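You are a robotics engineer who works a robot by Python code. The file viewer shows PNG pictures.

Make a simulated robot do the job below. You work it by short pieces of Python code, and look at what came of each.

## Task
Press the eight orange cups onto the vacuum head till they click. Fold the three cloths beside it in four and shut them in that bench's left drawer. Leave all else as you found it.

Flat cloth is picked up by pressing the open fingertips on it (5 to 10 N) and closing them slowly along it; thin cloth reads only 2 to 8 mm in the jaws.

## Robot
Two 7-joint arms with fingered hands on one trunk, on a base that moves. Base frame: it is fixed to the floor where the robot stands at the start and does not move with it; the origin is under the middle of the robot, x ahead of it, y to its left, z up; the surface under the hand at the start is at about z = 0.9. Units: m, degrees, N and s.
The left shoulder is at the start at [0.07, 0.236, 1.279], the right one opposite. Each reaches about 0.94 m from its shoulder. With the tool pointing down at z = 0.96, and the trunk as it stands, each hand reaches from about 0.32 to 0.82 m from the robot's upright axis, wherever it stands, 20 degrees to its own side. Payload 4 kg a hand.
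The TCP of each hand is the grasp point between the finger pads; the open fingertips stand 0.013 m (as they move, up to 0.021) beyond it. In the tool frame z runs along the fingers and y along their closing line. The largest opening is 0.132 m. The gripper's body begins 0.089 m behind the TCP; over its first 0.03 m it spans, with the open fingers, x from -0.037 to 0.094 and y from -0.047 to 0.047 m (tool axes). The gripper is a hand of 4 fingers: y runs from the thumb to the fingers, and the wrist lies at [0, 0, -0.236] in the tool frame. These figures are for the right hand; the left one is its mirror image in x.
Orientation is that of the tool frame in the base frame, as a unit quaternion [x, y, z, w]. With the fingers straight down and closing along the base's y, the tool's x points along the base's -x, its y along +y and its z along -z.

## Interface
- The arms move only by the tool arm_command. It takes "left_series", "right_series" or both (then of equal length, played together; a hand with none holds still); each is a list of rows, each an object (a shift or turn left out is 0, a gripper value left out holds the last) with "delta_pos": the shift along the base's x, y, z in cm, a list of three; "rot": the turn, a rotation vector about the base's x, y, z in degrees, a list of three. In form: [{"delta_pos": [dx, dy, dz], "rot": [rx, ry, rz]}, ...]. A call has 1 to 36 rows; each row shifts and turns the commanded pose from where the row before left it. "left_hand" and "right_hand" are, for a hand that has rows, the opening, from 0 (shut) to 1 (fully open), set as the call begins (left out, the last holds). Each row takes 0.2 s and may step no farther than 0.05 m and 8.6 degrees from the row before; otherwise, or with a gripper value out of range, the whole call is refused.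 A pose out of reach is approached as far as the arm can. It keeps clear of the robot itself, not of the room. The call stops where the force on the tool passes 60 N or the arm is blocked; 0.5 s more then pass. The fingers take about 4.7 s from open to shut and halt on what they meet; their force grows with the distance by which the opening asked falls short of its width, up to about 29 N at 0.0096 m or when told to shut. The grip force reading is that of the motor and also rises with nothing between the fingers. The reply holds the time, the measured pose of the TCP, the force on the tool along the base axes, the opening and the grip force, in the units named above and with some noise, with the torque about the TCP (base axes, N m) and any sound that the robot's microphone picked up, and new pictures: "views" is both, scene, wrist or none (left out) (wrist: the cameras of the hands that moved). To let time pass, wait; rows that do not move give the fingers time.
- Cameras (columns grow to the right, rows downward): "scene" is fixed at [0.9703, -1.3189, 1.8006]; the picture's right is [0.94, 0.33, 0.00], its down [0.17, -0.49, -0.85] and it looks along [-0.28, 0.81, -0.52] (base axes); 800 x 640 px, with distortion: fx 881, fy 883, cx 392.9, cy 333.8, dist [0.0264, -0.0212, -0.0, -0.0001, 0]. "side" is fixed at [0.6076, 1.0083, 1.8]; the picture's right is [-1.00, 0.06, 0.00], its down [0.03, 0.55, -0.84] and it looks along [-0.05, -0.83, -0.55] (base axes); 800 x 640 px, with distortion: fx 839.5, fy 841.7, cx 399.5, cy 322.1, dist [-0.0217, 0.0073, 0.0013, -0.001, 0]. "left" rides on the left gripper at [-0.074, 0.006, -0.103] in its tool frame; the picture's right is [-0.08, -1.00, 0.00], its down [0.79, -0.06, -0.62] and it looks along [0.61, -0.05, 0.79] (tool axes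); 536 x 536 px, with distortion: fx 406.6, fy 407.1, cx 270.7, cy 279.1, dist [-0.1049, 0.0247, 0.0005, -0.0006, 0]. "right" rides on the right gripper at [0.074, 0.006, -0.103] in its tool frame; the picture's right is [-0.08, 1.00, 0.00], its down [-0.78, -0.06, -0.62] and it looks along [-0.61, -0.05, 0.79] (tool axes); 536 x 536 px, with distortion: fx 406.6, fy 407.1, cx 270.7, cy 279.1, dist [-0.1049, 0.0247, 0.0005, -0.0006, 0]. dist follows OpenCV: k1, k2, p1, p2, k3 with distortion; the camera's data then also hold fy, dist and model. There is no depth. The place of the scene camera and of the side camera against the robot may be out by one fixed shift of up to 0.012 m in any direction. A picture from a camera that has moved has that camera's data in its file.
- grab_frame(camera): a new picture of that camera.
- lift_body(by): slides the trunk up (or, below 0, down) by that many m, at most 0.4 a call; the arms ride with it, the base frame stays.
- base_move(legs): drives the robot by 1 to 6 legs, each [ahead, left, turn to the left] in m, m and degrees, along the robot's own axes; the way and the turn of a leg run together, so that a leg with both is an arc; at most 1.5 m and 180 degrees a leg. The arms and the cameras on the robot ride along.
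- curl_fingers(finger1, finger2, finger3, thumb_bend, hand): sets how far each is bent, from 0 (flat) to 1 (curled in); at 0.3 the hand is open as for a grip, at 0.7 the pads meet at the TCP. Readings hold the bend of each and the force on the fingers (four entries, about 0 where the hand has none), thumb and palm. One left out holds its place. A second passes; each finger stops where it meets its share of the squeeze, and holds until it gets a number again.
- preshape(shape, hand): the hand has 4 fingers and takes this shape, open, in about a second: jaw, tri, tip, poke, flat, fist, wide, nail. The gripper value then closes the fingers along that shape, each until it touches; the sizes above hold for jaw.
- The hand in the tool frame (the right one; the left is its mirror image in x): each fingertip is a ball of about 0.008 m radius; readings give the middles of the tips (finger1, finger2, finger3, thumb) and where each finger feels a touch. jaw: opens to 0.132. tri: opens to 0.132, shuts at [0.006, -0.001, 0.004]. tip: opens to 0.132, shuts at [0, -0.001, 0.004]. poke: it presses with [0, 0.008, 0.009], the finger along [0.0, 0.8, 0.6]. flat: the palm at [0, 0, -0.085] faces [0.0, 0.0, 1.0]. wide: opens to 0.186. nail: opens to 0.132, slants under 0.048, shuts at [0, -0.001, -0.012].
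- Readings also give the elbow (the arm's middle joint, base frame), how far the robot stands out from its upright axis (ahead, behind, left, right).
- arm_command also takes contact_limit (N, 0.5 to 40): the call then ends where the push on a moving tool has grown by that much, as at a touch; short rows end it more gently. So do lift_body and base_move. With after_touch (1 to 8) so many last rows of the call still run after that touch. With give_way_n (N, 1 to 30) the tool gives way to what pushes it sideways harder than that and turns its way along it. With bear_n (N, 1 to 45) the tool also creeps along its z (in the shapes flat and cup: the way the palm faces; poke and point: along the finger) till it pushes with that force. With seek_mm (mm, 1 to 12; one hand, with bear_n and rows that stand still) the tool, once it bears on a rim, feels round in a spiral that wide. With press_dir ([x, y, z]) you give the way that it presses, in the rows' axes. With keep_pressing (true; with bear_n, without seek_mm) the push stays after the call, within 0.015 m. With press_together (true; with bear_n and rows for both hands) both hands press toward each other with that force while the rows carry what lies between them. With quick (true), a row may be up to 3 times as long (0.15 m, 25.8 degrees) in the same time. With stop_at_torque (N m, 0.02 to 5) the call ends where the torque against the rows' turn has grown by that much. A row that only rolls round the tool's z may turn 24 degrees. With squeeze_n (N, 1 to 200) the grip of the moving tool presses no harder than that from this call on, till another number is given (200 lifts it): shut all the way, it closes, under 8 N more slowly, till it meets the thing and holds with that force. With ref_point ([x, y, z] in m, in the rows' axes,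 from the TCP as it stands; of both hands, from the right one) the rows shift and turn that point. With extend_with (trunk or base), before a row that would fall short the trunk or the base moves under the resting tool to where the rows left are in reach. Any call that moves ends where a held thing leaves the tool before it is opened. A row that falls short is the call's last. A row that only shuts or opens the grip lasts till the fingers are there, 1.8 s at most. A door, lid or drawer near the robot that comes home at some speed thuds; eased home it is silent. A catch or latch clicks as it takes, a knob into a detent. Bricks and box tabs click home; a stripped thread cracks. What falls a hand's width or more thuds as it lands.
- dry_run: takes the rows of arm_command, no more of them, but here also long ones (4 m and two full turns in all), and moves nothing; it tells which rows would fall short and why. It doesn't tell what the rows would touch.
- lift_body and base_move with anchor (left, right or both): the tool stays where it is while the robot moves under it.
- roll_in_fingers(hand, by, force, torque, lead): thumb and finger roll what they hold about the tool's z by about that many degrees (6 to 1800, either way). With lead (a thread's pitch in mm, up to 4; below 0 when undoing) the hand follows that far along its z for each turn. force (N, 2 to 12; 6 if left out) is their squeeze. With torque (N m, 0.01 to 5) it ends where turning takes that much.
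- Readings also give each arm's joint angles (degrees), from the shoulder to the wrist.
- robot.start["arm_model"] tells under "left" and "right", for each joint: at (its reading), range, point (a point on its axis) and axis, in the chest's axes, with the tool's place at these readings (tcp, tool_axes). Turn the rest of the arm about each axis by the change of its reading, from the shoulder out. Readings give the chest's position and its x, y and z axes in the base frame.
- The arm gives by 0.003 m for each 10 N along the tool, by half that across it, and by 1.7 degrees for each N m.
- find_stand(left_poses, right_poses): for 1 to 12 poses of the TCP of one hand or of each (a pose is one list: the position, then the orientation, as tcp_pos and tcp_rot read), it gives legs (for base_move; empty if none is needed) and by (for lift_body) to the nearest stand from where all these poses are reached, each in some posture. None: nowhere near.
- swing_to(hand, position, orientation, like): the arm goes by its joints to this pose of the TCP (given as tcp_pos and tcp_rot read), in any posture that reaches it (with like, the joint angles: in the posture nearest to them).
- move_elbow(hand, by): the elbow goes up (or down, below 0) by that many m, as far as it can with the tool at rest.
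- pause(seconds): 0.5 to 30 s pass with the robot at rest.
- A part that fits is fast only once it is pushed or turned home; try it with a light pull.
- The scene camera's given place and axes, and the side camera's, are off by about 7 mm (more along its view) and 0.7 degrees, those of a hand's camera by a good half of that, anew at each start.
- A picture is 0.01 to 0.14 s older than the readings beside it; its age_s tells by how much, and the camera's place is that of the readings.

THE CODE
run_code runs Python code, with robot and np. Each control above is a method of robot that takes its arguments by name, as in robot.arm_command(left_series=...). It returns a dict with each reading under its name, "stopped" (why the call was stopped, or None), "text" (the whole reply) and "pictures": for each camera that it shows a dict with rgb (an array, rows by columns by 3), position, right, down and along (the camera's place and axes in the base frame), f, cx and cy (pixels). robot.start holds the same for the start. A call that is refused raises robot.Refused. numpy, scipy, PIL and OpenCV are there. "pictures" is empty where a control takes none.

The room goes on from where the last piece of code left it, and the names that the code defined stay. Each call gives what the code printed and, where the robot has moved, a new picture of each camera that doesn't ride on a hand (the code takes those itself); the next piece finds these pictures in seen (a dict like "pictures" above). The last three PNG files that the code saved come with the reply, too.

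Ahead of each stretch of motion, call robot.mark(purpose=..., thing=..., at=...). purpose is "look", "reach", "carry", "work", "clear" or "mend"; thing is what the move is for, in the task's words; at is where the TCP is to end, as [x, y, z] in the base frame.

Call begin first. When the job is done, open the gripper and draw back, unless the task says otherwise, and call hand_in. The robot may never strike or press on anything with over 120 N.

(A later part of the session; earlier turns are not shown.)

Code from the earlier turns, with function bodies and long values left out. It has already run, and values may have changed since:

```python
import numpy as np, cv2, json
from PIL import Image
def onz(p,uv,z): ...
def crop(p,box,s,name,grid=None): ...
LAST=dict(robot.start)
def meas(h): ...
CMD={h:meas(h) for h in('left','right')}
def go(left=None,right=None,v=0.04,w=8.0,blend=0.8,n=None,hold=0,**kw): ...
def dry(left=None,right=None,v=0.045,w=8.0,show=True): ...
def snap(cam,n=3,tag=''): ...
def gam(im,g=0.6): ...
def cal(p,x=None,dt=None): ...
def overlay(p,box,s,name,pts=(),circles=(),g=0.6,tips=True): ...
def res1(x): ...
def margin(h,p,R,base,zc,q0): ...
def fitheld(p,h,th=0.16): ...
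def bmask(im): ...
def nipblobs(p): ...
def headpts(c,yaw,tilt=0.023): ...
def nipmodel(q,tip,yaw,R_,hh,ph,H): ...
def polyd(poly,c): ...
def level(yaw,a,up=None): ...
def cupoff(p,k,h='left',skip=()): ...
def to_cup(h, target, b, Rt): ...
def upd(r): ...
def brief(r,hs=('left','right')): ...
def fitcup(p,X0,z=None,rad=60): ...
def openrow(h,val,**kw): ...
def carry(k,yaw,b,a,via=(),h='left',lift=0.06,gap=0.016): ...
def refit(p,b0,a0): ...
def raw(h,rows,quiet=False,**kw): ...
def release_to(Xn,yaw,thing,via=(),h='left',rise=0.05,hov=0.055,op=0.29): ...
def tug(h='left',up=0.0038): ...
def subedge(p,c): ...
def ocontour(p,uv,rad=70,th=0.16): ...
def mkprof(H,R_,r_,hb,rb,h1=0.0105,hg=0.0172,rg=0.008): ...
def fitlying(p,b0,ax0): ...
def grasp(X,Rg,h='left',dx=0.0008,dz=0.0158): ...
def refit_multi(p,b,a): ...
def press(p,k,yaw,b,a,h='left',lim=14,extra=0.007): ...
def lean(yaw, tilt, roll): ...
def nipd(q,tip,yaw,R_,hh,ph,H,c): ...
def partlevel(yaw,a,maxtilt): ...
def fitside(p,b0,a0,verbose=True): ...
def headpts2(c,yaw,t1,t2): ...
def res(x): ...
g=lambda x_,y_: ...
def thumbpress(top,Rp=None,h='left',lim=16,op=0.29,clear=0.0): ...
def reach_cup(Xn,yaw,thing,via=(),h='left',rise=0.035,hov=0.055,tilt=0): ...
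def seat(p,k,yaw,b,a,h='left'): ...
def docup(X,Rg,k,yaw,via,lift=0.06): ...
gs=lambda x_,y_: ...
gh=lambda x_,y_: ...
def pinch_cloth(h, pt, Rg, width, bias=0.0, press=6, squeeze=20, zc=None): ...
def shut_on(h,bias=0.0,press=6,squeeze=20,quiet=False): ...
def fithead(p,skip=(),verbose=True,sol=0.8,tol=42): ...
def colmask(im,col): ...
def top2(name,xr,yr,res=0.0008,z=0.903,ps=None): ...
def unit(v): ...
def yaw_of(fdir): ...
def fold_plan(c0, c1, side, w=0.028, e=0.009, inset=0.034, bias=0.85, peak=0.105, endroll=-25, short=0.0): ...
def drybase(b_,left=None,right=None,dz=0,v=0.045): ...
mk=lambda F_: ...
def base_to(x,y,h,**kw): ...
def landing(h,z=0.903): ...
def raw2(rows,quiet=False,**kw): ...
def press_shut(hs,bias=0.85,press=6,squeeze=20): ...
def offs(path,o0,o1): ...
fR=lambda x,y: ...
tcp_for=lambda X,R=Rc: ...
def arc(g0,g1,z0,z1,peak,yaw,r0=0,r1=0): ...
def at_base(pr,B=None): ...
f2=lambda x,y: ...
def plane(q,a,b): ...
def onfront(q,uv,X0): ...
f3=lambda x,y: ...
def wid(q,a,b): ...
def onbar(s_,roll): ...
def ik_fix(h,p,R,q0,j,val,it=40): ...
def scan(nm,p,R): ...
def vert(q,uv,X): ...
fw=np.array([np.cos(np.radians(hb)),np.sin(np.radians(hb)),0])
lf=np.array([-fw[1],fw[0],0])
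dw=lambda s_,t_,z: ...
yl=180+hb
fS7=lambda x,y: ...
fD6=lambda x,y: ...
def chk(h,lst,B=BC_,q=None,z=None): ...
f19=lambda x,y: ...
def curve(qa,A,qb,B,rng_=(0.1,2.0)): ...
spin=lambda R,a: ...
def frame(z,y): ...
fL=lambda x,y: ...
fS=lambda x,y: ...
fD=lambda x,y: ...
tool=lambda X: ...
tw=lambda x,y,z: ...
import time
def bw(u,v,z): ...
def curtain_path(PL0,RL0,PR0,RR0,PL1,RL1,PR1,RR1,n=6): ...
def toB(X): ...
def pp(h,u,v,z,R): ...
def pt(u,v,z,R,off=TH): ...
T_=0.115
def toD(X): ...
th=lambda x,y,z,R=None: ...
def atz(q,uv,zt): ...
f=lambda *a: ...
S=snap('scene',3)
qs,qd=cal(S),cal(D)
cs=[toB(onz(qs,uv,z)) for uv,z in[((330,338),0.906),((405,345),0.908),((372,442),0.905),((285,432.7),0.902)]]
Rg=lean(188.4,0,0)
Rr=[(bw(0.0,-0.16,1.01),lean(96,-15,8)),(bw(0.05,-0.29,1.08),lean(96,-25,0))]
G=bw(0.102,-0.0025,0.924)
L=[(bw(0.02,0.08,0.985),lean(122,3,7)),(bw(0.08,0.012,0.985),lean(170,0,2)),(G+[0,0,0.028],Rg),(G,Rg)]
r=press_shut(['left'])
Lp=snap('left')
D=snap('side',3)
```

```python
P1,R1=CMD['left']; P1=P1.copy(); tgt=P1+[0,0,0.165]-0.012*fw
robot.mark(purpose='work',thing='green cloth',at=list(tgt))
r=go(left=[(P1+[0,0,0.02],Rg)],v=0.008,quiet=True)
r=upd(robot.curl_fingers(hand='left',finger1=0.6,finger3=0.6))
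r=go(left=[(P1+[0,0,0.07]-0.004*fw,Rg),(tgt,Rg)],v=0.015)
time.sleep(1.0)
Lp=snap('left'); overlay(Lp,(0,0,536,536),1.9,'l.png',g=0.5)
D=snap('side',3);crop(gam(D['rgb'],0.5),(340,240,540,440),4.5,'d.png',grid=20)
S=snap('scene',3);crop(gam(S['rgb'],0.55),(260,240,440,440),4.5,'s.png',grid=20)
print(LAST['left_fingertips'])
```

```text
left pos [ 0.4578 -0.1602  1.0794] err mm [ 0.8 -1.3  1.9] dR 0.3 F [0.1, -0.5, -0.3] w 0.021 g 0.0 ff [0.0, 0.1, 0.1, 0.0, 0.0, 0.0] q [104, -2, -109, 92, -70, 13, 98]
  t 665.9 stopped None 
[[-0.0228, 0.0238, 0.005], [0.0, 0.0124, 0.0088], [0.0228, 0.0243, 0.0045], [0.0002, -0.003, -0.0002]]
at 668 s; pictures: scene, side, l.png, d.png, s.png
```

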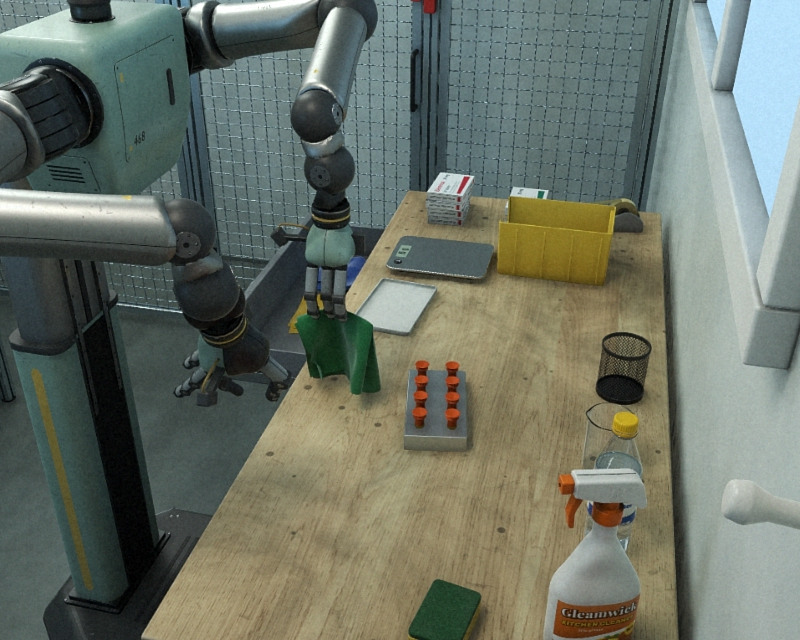

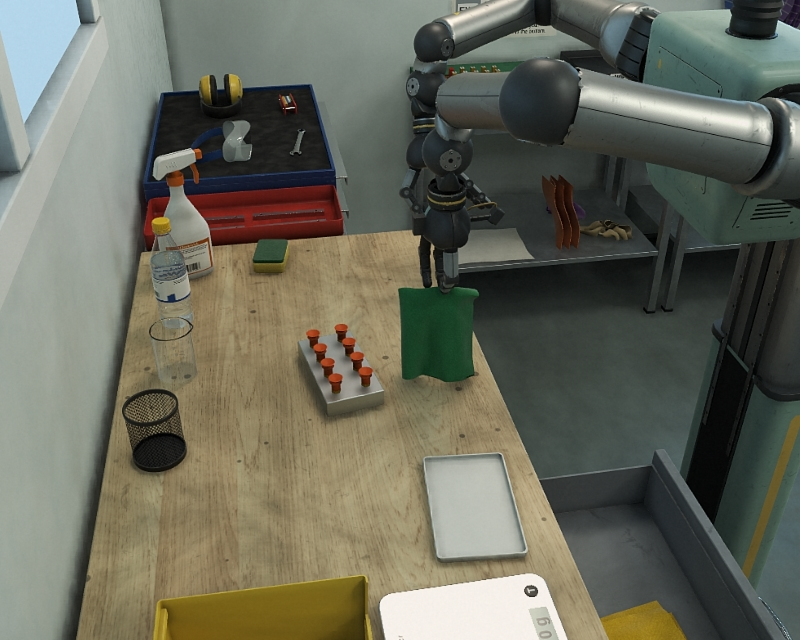

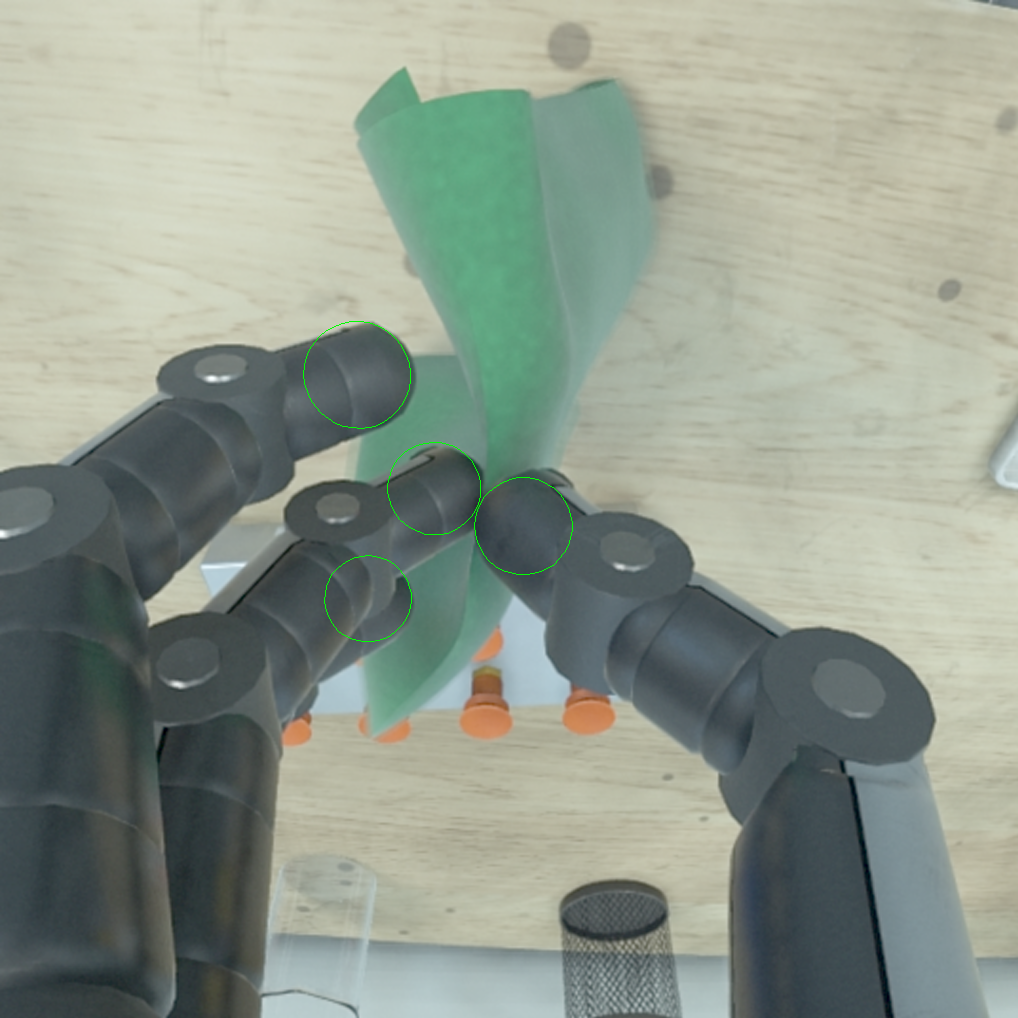

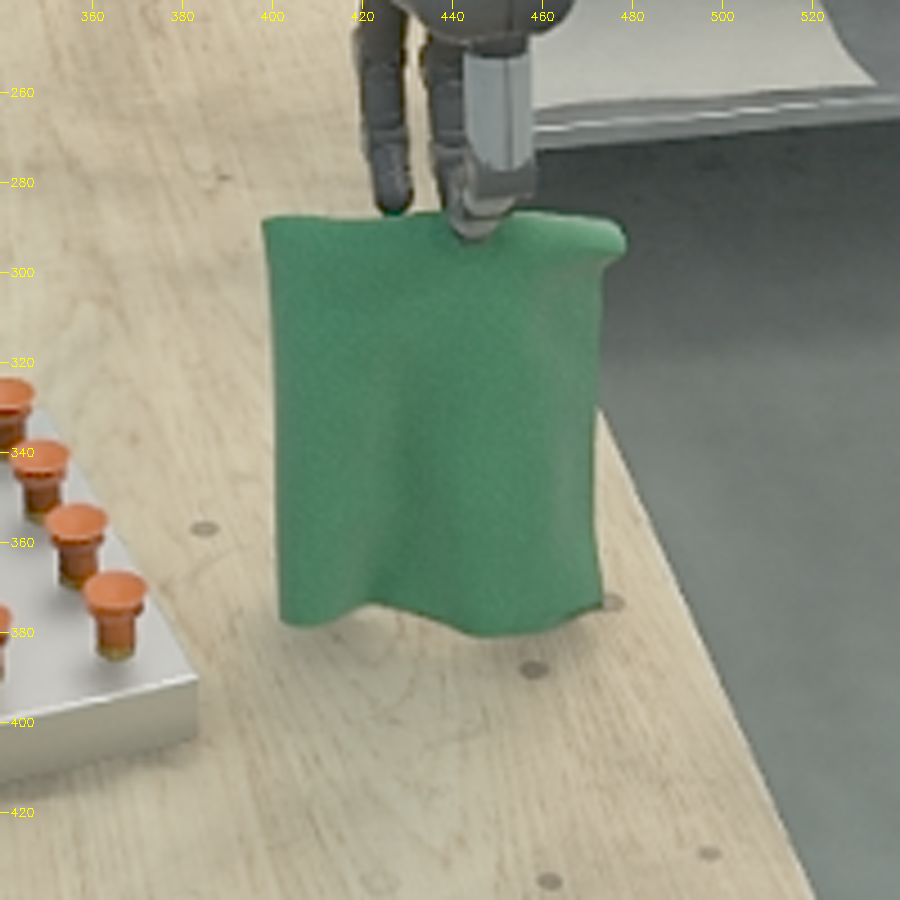

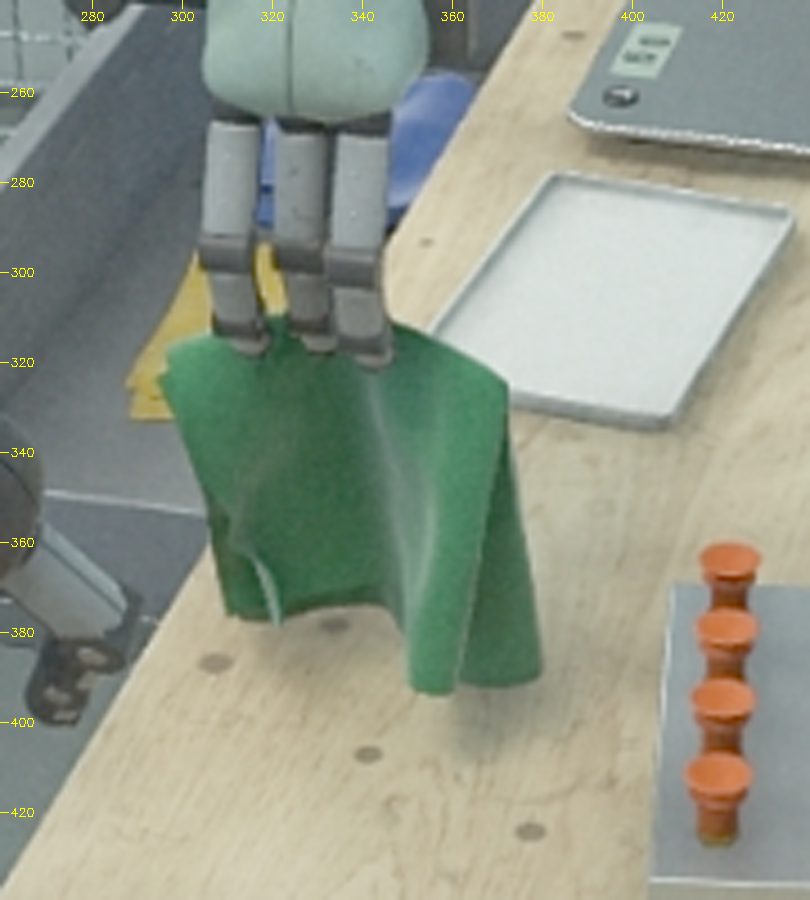

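```python
A1=[(bw(0.025,0.005,1.074),lean(187,0,0)),(dw(-0.095,0.145,1.035),lean(yl,0,3)),(dw(-0.08,T_,0.905),lean(yl,0,8))]
A2=[(dw(-0.02,T_,0.878),lean(yl,0,14)),(dw(0.035,T_,0.864),lean(yl,0,22)),(dw(0.085,T_,0.85),lean(yl,0,25))]
A3=[(dw(0.14,T_,0.838),lean(yl,0,25))]
robot.mark(purpose='carry',thing='green cloth',at=list(dw(0.175,T_,0.778)))
r=dry(left=A1+A2+A3,show=False); assert 'every row' in r['text'], r['text']
r=go(left=A1+A2,v=0.02,w=5,quiet=True)
Lq=snap('left',1)
r=go(left=A3,v=0.008,w=5)
time.sleep(0.8)
Lp=snap('left'); a=overlay(Lq,(0,0,536,536),1.0,None,g=0.45); b=overlay(Lp,(0,0,536,536),1.0,None,g=0.45); Image.fromarray(np.hstack([a,b])).save('l.png')
D=snap('side',3);crop(gam(D['rgb'],0.5),(520,420,720,620),4.5,'d.png',grid=20)
S=snap('scene',3);crop(gam(S['rgb'],0.55),(200,250,380,400),5,'s.png',grid=20)
```

```text
left pos [0.2204 0.1742 0.8359] err mm [ 0.6 -1.7  2.1] dR 0.4 F [-0.8, -1.2, -0.4] w 0.0201 g 0.0 ff [0.0, 0.0, 0.0, 0.1, 0.0, 0.0] q [60, 76, -122, 116, -22, -7, 24]
  t 677.6 stopped None
at 678 s; pictures: scene, side, l.png, d.png, s.png
```

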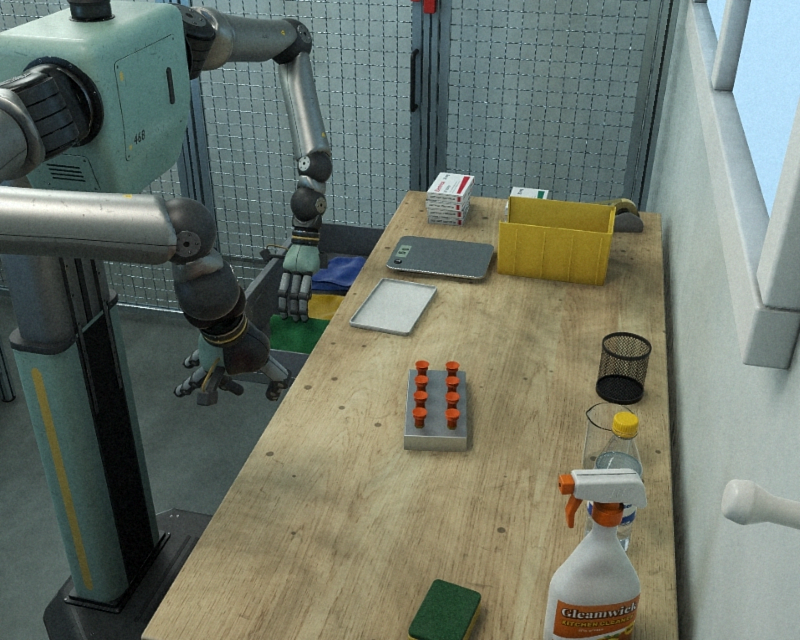

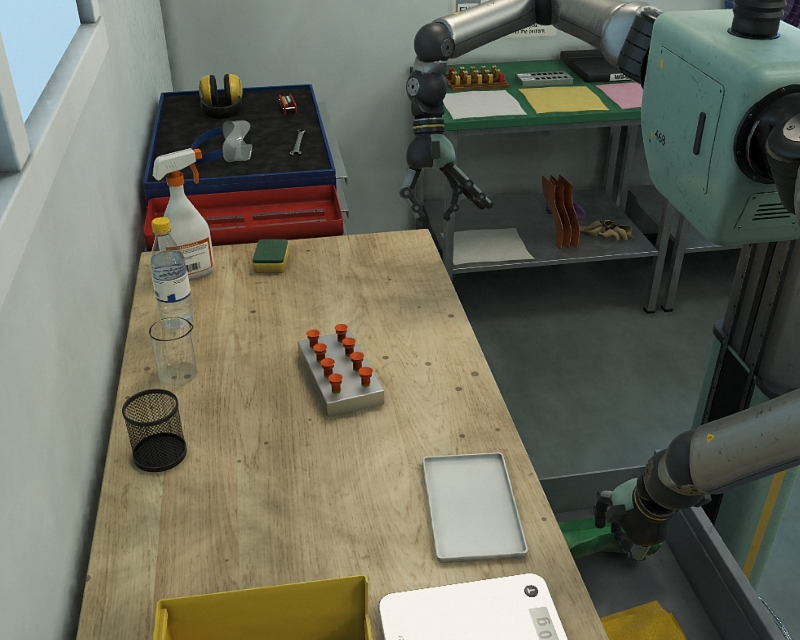

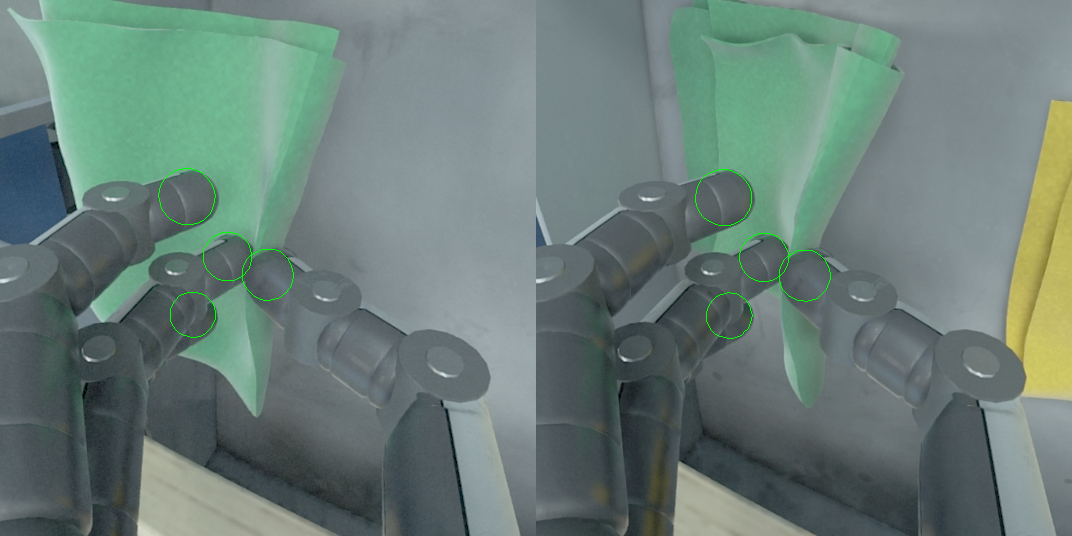

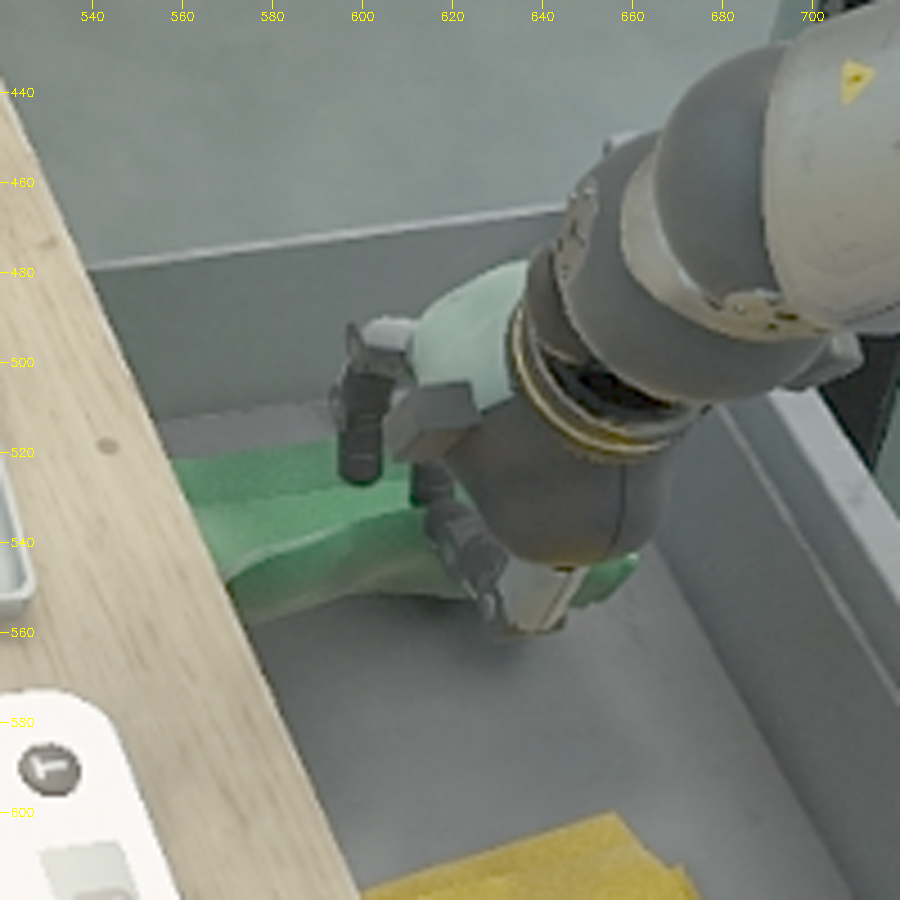

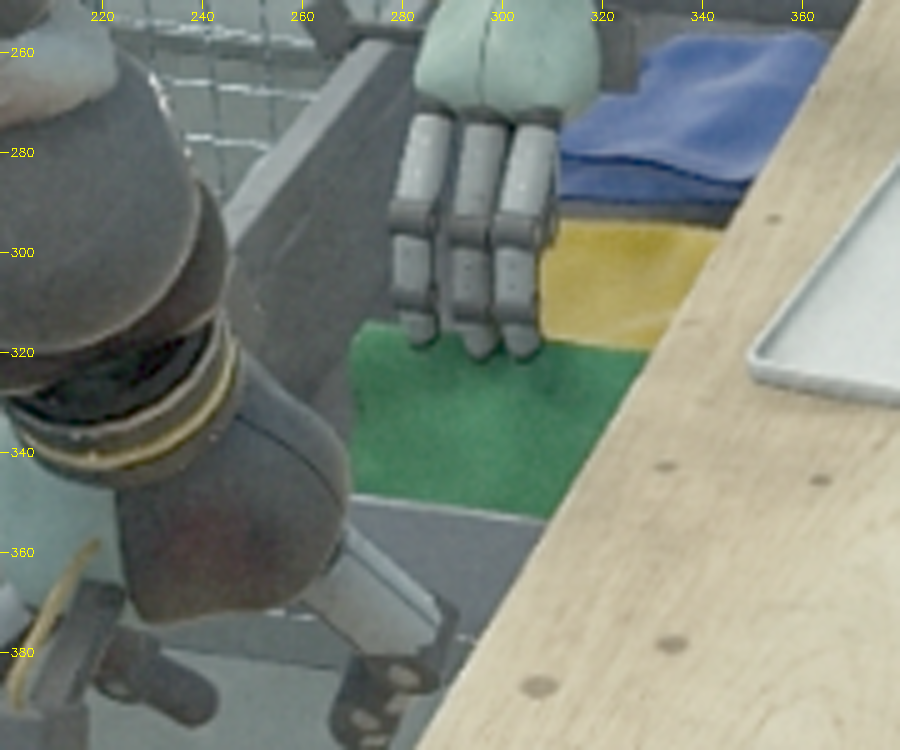

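```python
print(meas('left'), meas('right'))
print(T_, yl, fw, lf)
```

```text
(array([0.2204, 0.1742, 0.8359]), Rotation.from_matrix(array([[ 0.99409284,  0.09820935,  0.0461991 ],
                            [ 0.10853138, -0.90191268, -0.41806036],
                            [ 0.00061012,  0.42060486, -0.90724373]]))) (array([ 0.4439, -0.427 ,  1.0805]), Rotation.from_matrix(array([[ 0.09856406, -0.99411882, -0.04486539],
                            [-0.90195596, -0.10829236,  0.41802896],
                            [-0.42042903, -0.00073602, -0.90732513]])))
0.115 185.9 [0.99470282 0.10279254 0.        ] [-0.10279254  0.99470282  0.        ]
at 678 s; pictures: none, as the robot has not moved
```

```python
pl=snap('left'); ps=snap('side'); pc=snap('scene')
overlay(pl,(0,0,536,536),1.7,'l.png',g=0.7)
crop(gam(ps['rgb'],0.7),(300,100,800,500),2,'s.png',grid=50)
crop(gam(pc['rgb'],0.7),(0,0,800,640),1.3,'c.png',grid=50)
print(toD(meas('left')[0]) if callable(toD) else None)
print({k:LAST[k] for k in LAST if k.startswith('left')})
```

```text
[0.142 0.115 0.836]
{'left_tcp_pos': [0.2204, 0.1742, 0.8359], 'left_tcp_rot': [0.975, 0.053, 0.012, 0.215], 'left_ft_force': [-0.8, -1.2, -0.4], 'left_moment': [0.18, -0.11, 0.07], 'left_width': 0.0201, 'left_grip_force': 0.0, 'left_shape': 'fingers', 'left_bend': [0.6, 0.66, 0.6, 0.75], 'left_finger forces': [0.0, 0.0, 0.0, 0.1, 0.0, 0.0], 'left_fingertips': [[-0.0228, 0.0238, 0.005], [0.0, 0.0124, 0.0088], [0.0228, 0.0243, 0.0045], [0.0, -0.001, 0.0002]], 'left_joint angles': [60.4, 75.9, -122.1, 116.5, -22.4, -7.2, 23.7], 'left_elbow': [0.0931, 0.4522, 1.3359], "left joints allow a turn about the tool's z of": [220.0, -170.0], 'left_mean force': [-0.21, -0.56, -0.13], 'left_touch': [[-0.023, 0.0511, 0.0052], [-0.0001, 0.0506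, 0.0059], [0.0226, 0.051, 0.005], [0.0002, -0.0489, 0.0042]]}
at 678 s; pictures: l.png, s.png, c.png
```

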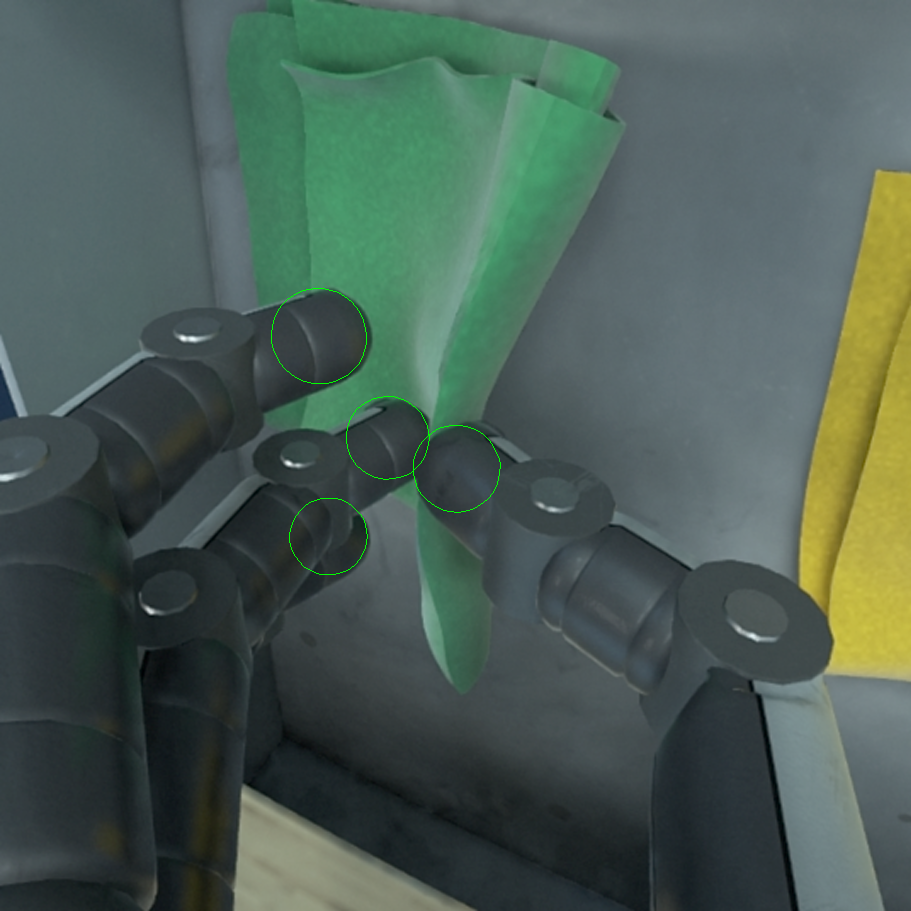

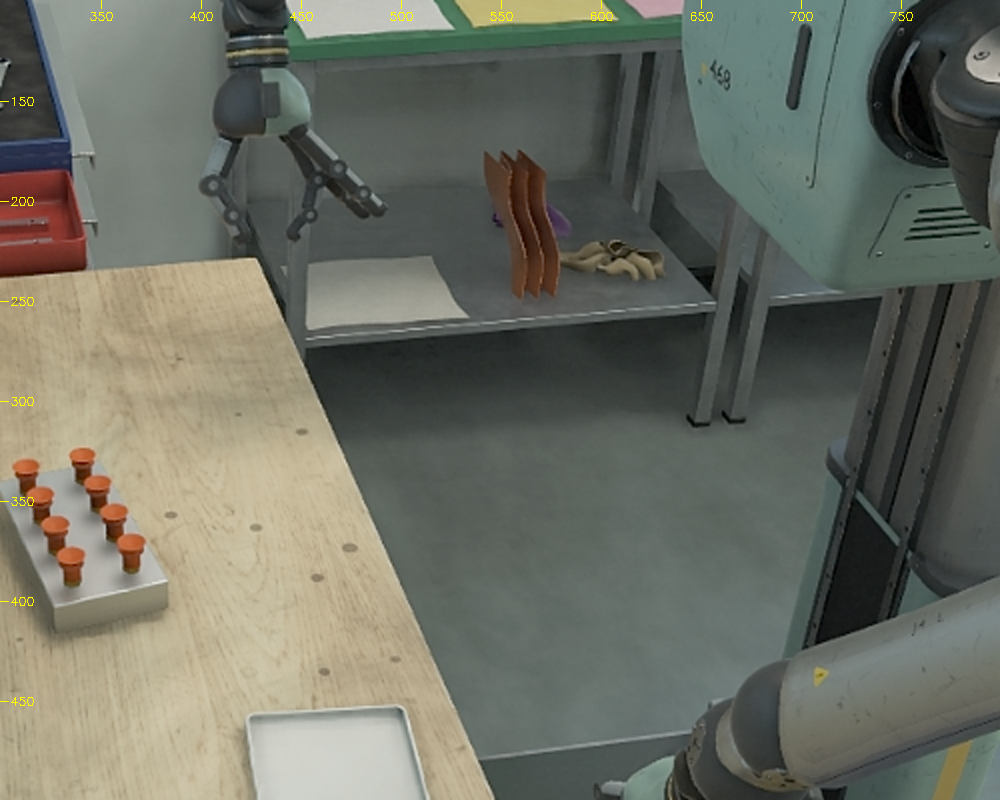

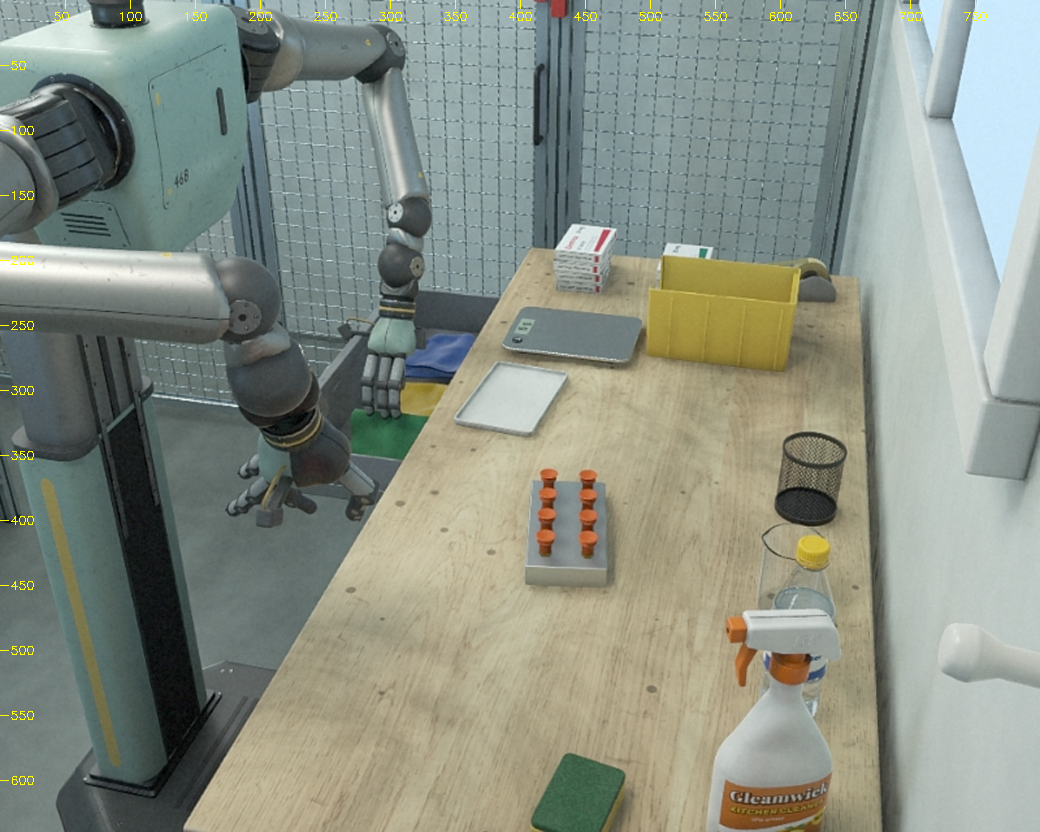

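```python
path=[(dw(0.16,T_,0.81),lean(yl,0,25)),(dw(0.173,T_,0.779),lean(yl,0,25))]
r=dry(left=path); assert 'every row' in r['text']
robot.mark(purpose='carry',thing='green cloth into the left drawer',at=[round(float(x),3) for x in path[-1][0]])
r=go(left=path,v=0.010,w=3)
pl=snap('left'); overlay(pl,(0,0,536,536),1.7,'l.png',g=0.7)
print(toD(meas('left')[0]))
```

```text
DRY: every row is in reach
left fingertips at the last pose, as now bent (base frame): [[0.197, 0.181, 0.782], [0.219, 0.193, 0.774], [0.242, 0.186, 0.782], [0.217, 0.209, 0.776]]
left pos [0.217  0.207  0.7765] err mm [ 0.6 -1.7  2.5] dR 0.4 F [-0.4, -0.9, -0.3] w 0.0201 g 0.0 ff [0.0, 0.0, 0.1, 0.0, 0.0, 0.0] q [54, 71, -123, 104, -15, -1, 20]
  t 680.0 stopped None 
[0.175 0.115 0.776]
at 680 s; pictures: scene, side, l.png
```

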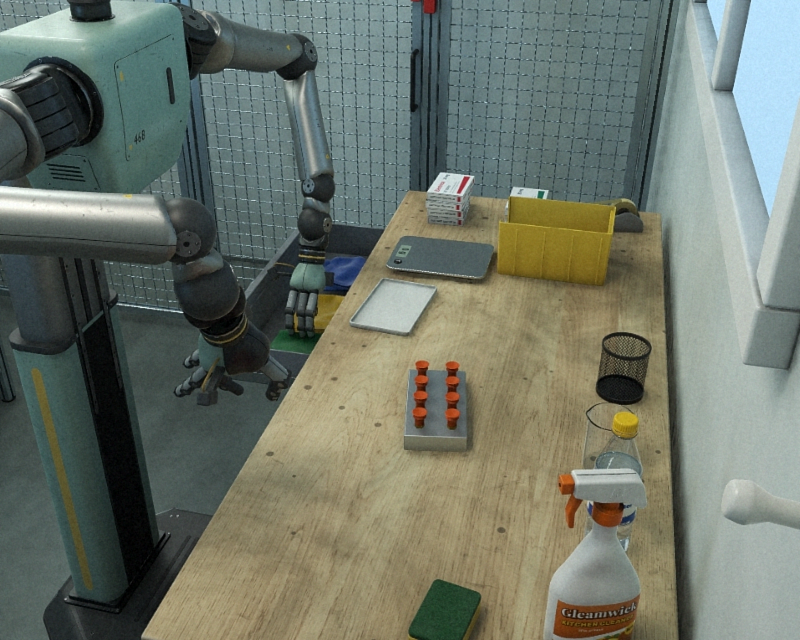

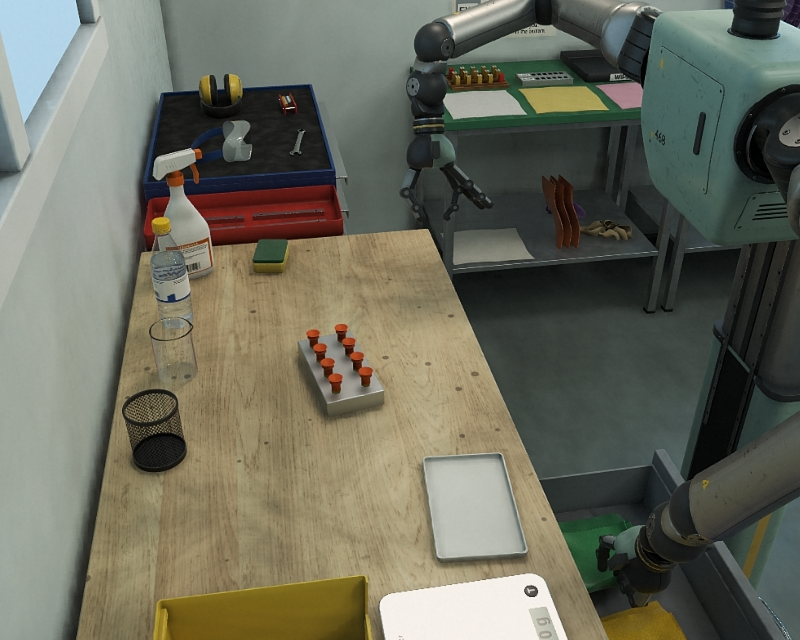

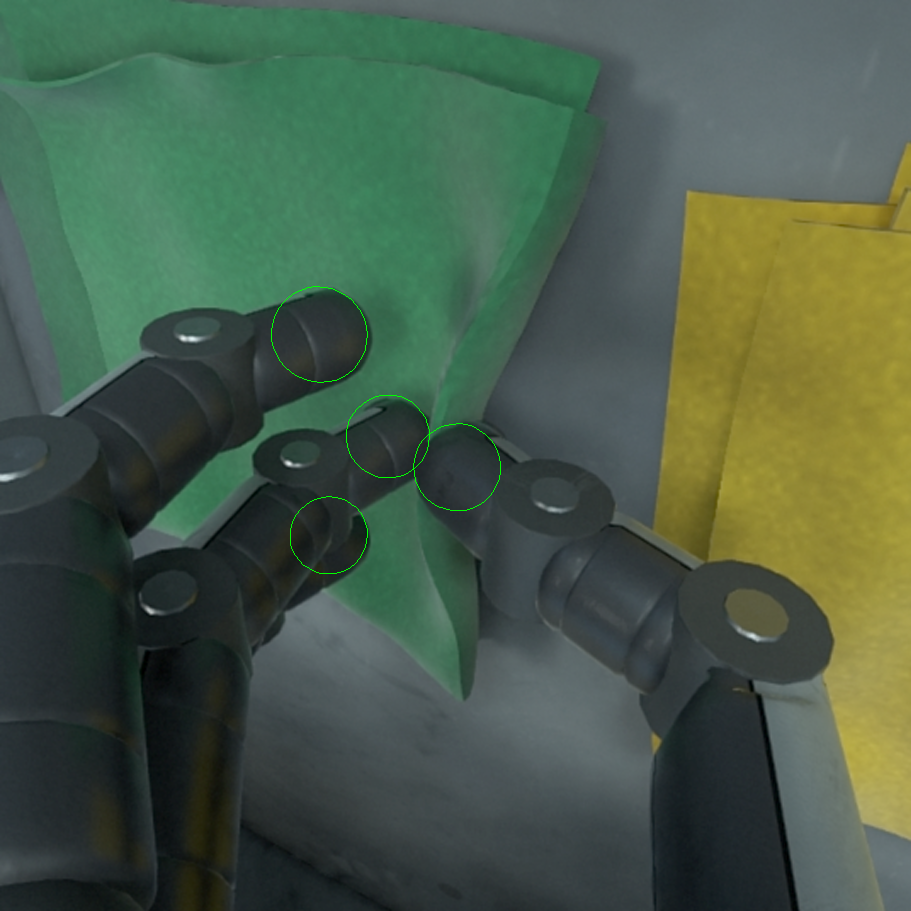

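```python
s0=0.173
p1=[(dw(s0+0.01,T_,0.787),lean(yl,0,18))]
p2=[(dw(s0+0.03,T_,0.795),lean(yl,0,10)),(dw(s0+0.03,T_,0.83),lean(yl,0,6)),(dw(s0+0.0,T_,0.885),lean(yl,0,2))]
r=dry(left=p1+p2); assert 'every row' in r['text']
robot.mark(purpose='clear',thing='green cloth',at=[round(float(x),3) for x in p2[-1][0]])
r=go(left=p1,v=0.003,w=2,left_hand=0.24)
pl0=snap('left',1); overlay(pl0,(0,0,536,536),1.4,'l0.png',g=0.7)
r=go(left=p2,v=0.015,w=3)
pl=snap('left'); overlay(pl,(0,0,536,536),1.7,'l.png',g=0.7)
```

```text
DRY: every row is in reach
left fingertips at the last pose, as now bent (base frame): [[0.197, 0.181, 0.879], [0.218, 0.195, 0.874], [0.242, 0.185, 0.879], [0.217, 0.209, 0.883]]
left pos [0.2164 0.2165 0.7845] err mm [ 0.2 -1.2  2.5] dR 0.4 F [-0.9, -1.1, -0.5] w 0.0318 g 0.0 ff [0.0, 0.0, 0.0, 0.1, 0.0, 0.0] q [56, 72, -122, 108, -20, -10, 22]
  t 681.6 stopped None 
left pos [0.2169 0.2066 0.8826] err mm [ 0.7 -1.3  2.4] dR 0.3 F [-0.3, -0.6, -0.2] w 0.0318 g 0.0 ff [0.0, 0.0, 0.0, 0.0, 0.0, 0.0] q [66, 73, -116, 130, -51, -33, 46]
  t 684.1 stopped None
at 684 s; pictures: scene, side, l0.png, l.png
```

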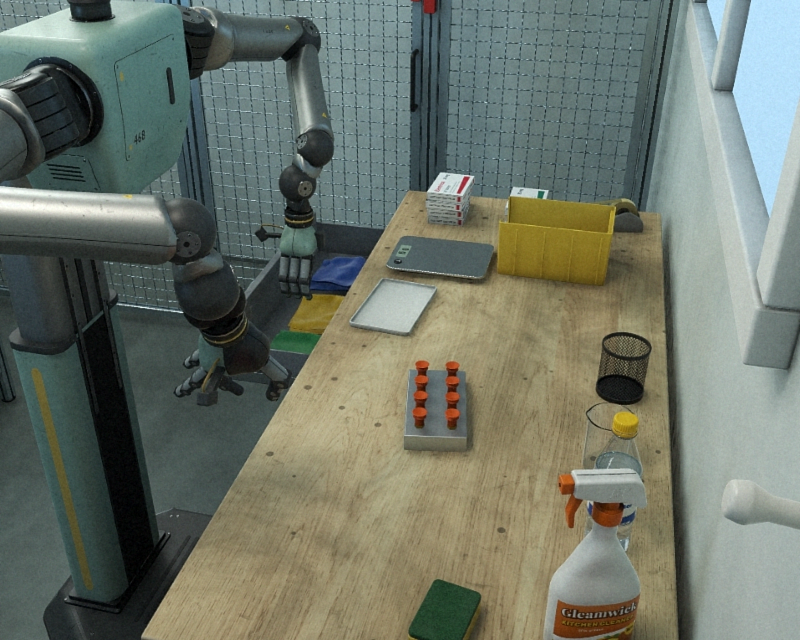

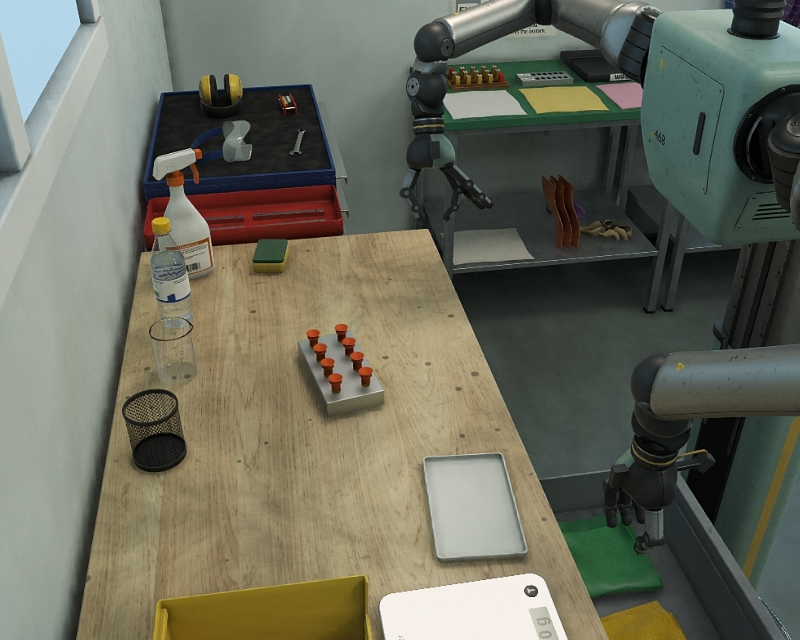

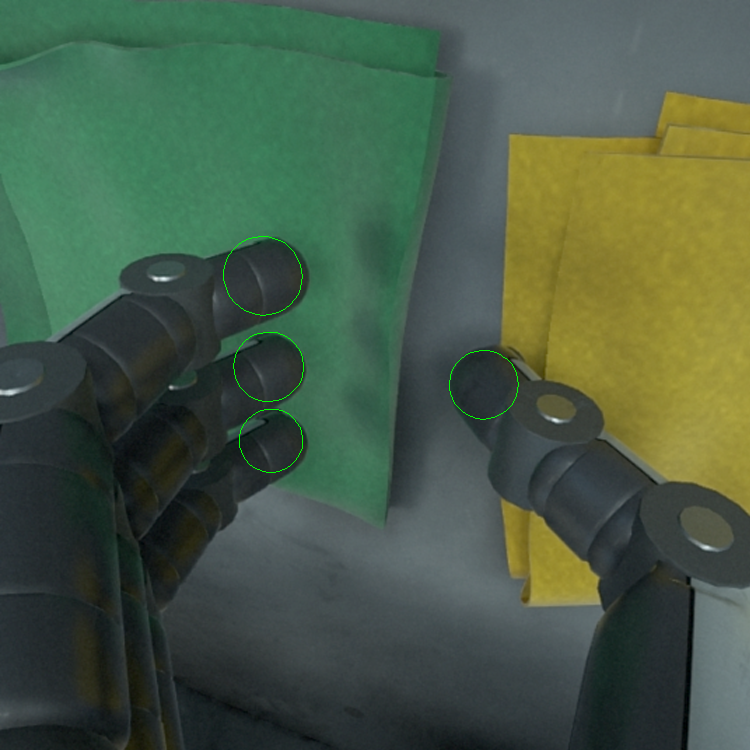

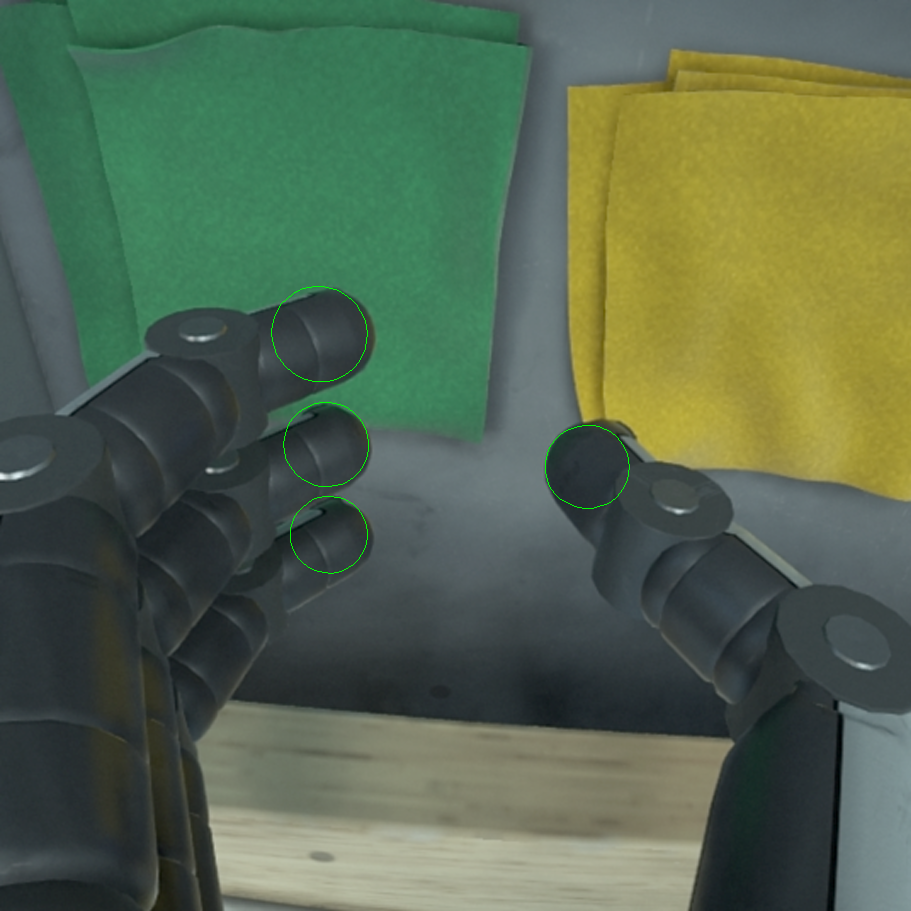

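```python
q=cal(pl)
for nm,uv,z in [('top corner',(70,45),0.762),('top spine front',(530,47),0.76),('low spine front',(518,14),0.755),('spine back',(482,440),0.757),('low tail',(5,5),0.753),('low tail mid',(90,385),0.753),('top tail mid',(138,335),0.758),('y low corner',(568,87),0.752),('y top corner',(620,95),0.757),('y2',(670,50),0.753)]:
    u=(np.array(uv)+.5)/1.7-.5
    print(nm,toD(onz(q,u,z)))
ps=snap('side',5); pc=snap('scene',5)
crop(gam(ps['rgb'],0.65),(520,440,800,640),4,'s.png',grid=20)
crop(gam(pc['rgb'],0.65),(220,210,420,380),5,'c.png',grid=20)
```

```text
top corner [0.053 0.063 0.762]
top spine front [0.187 0.056 0.76 ]
low spine front [0.183 0.048 0.755]
spine back [0.186 0.196 0.757]
low tail [0.031 0.053 0.753]
low tail mid [0.026 0.186 0.753]
top tail mid [0.054 0.159 0.758]
y low corner [0.201 0.067 0.752]
y top corner [0.216 0.067 0.757]
y2 [0.229 0.054 0.753]
at 684 s; pictures: s.png, c.png
```

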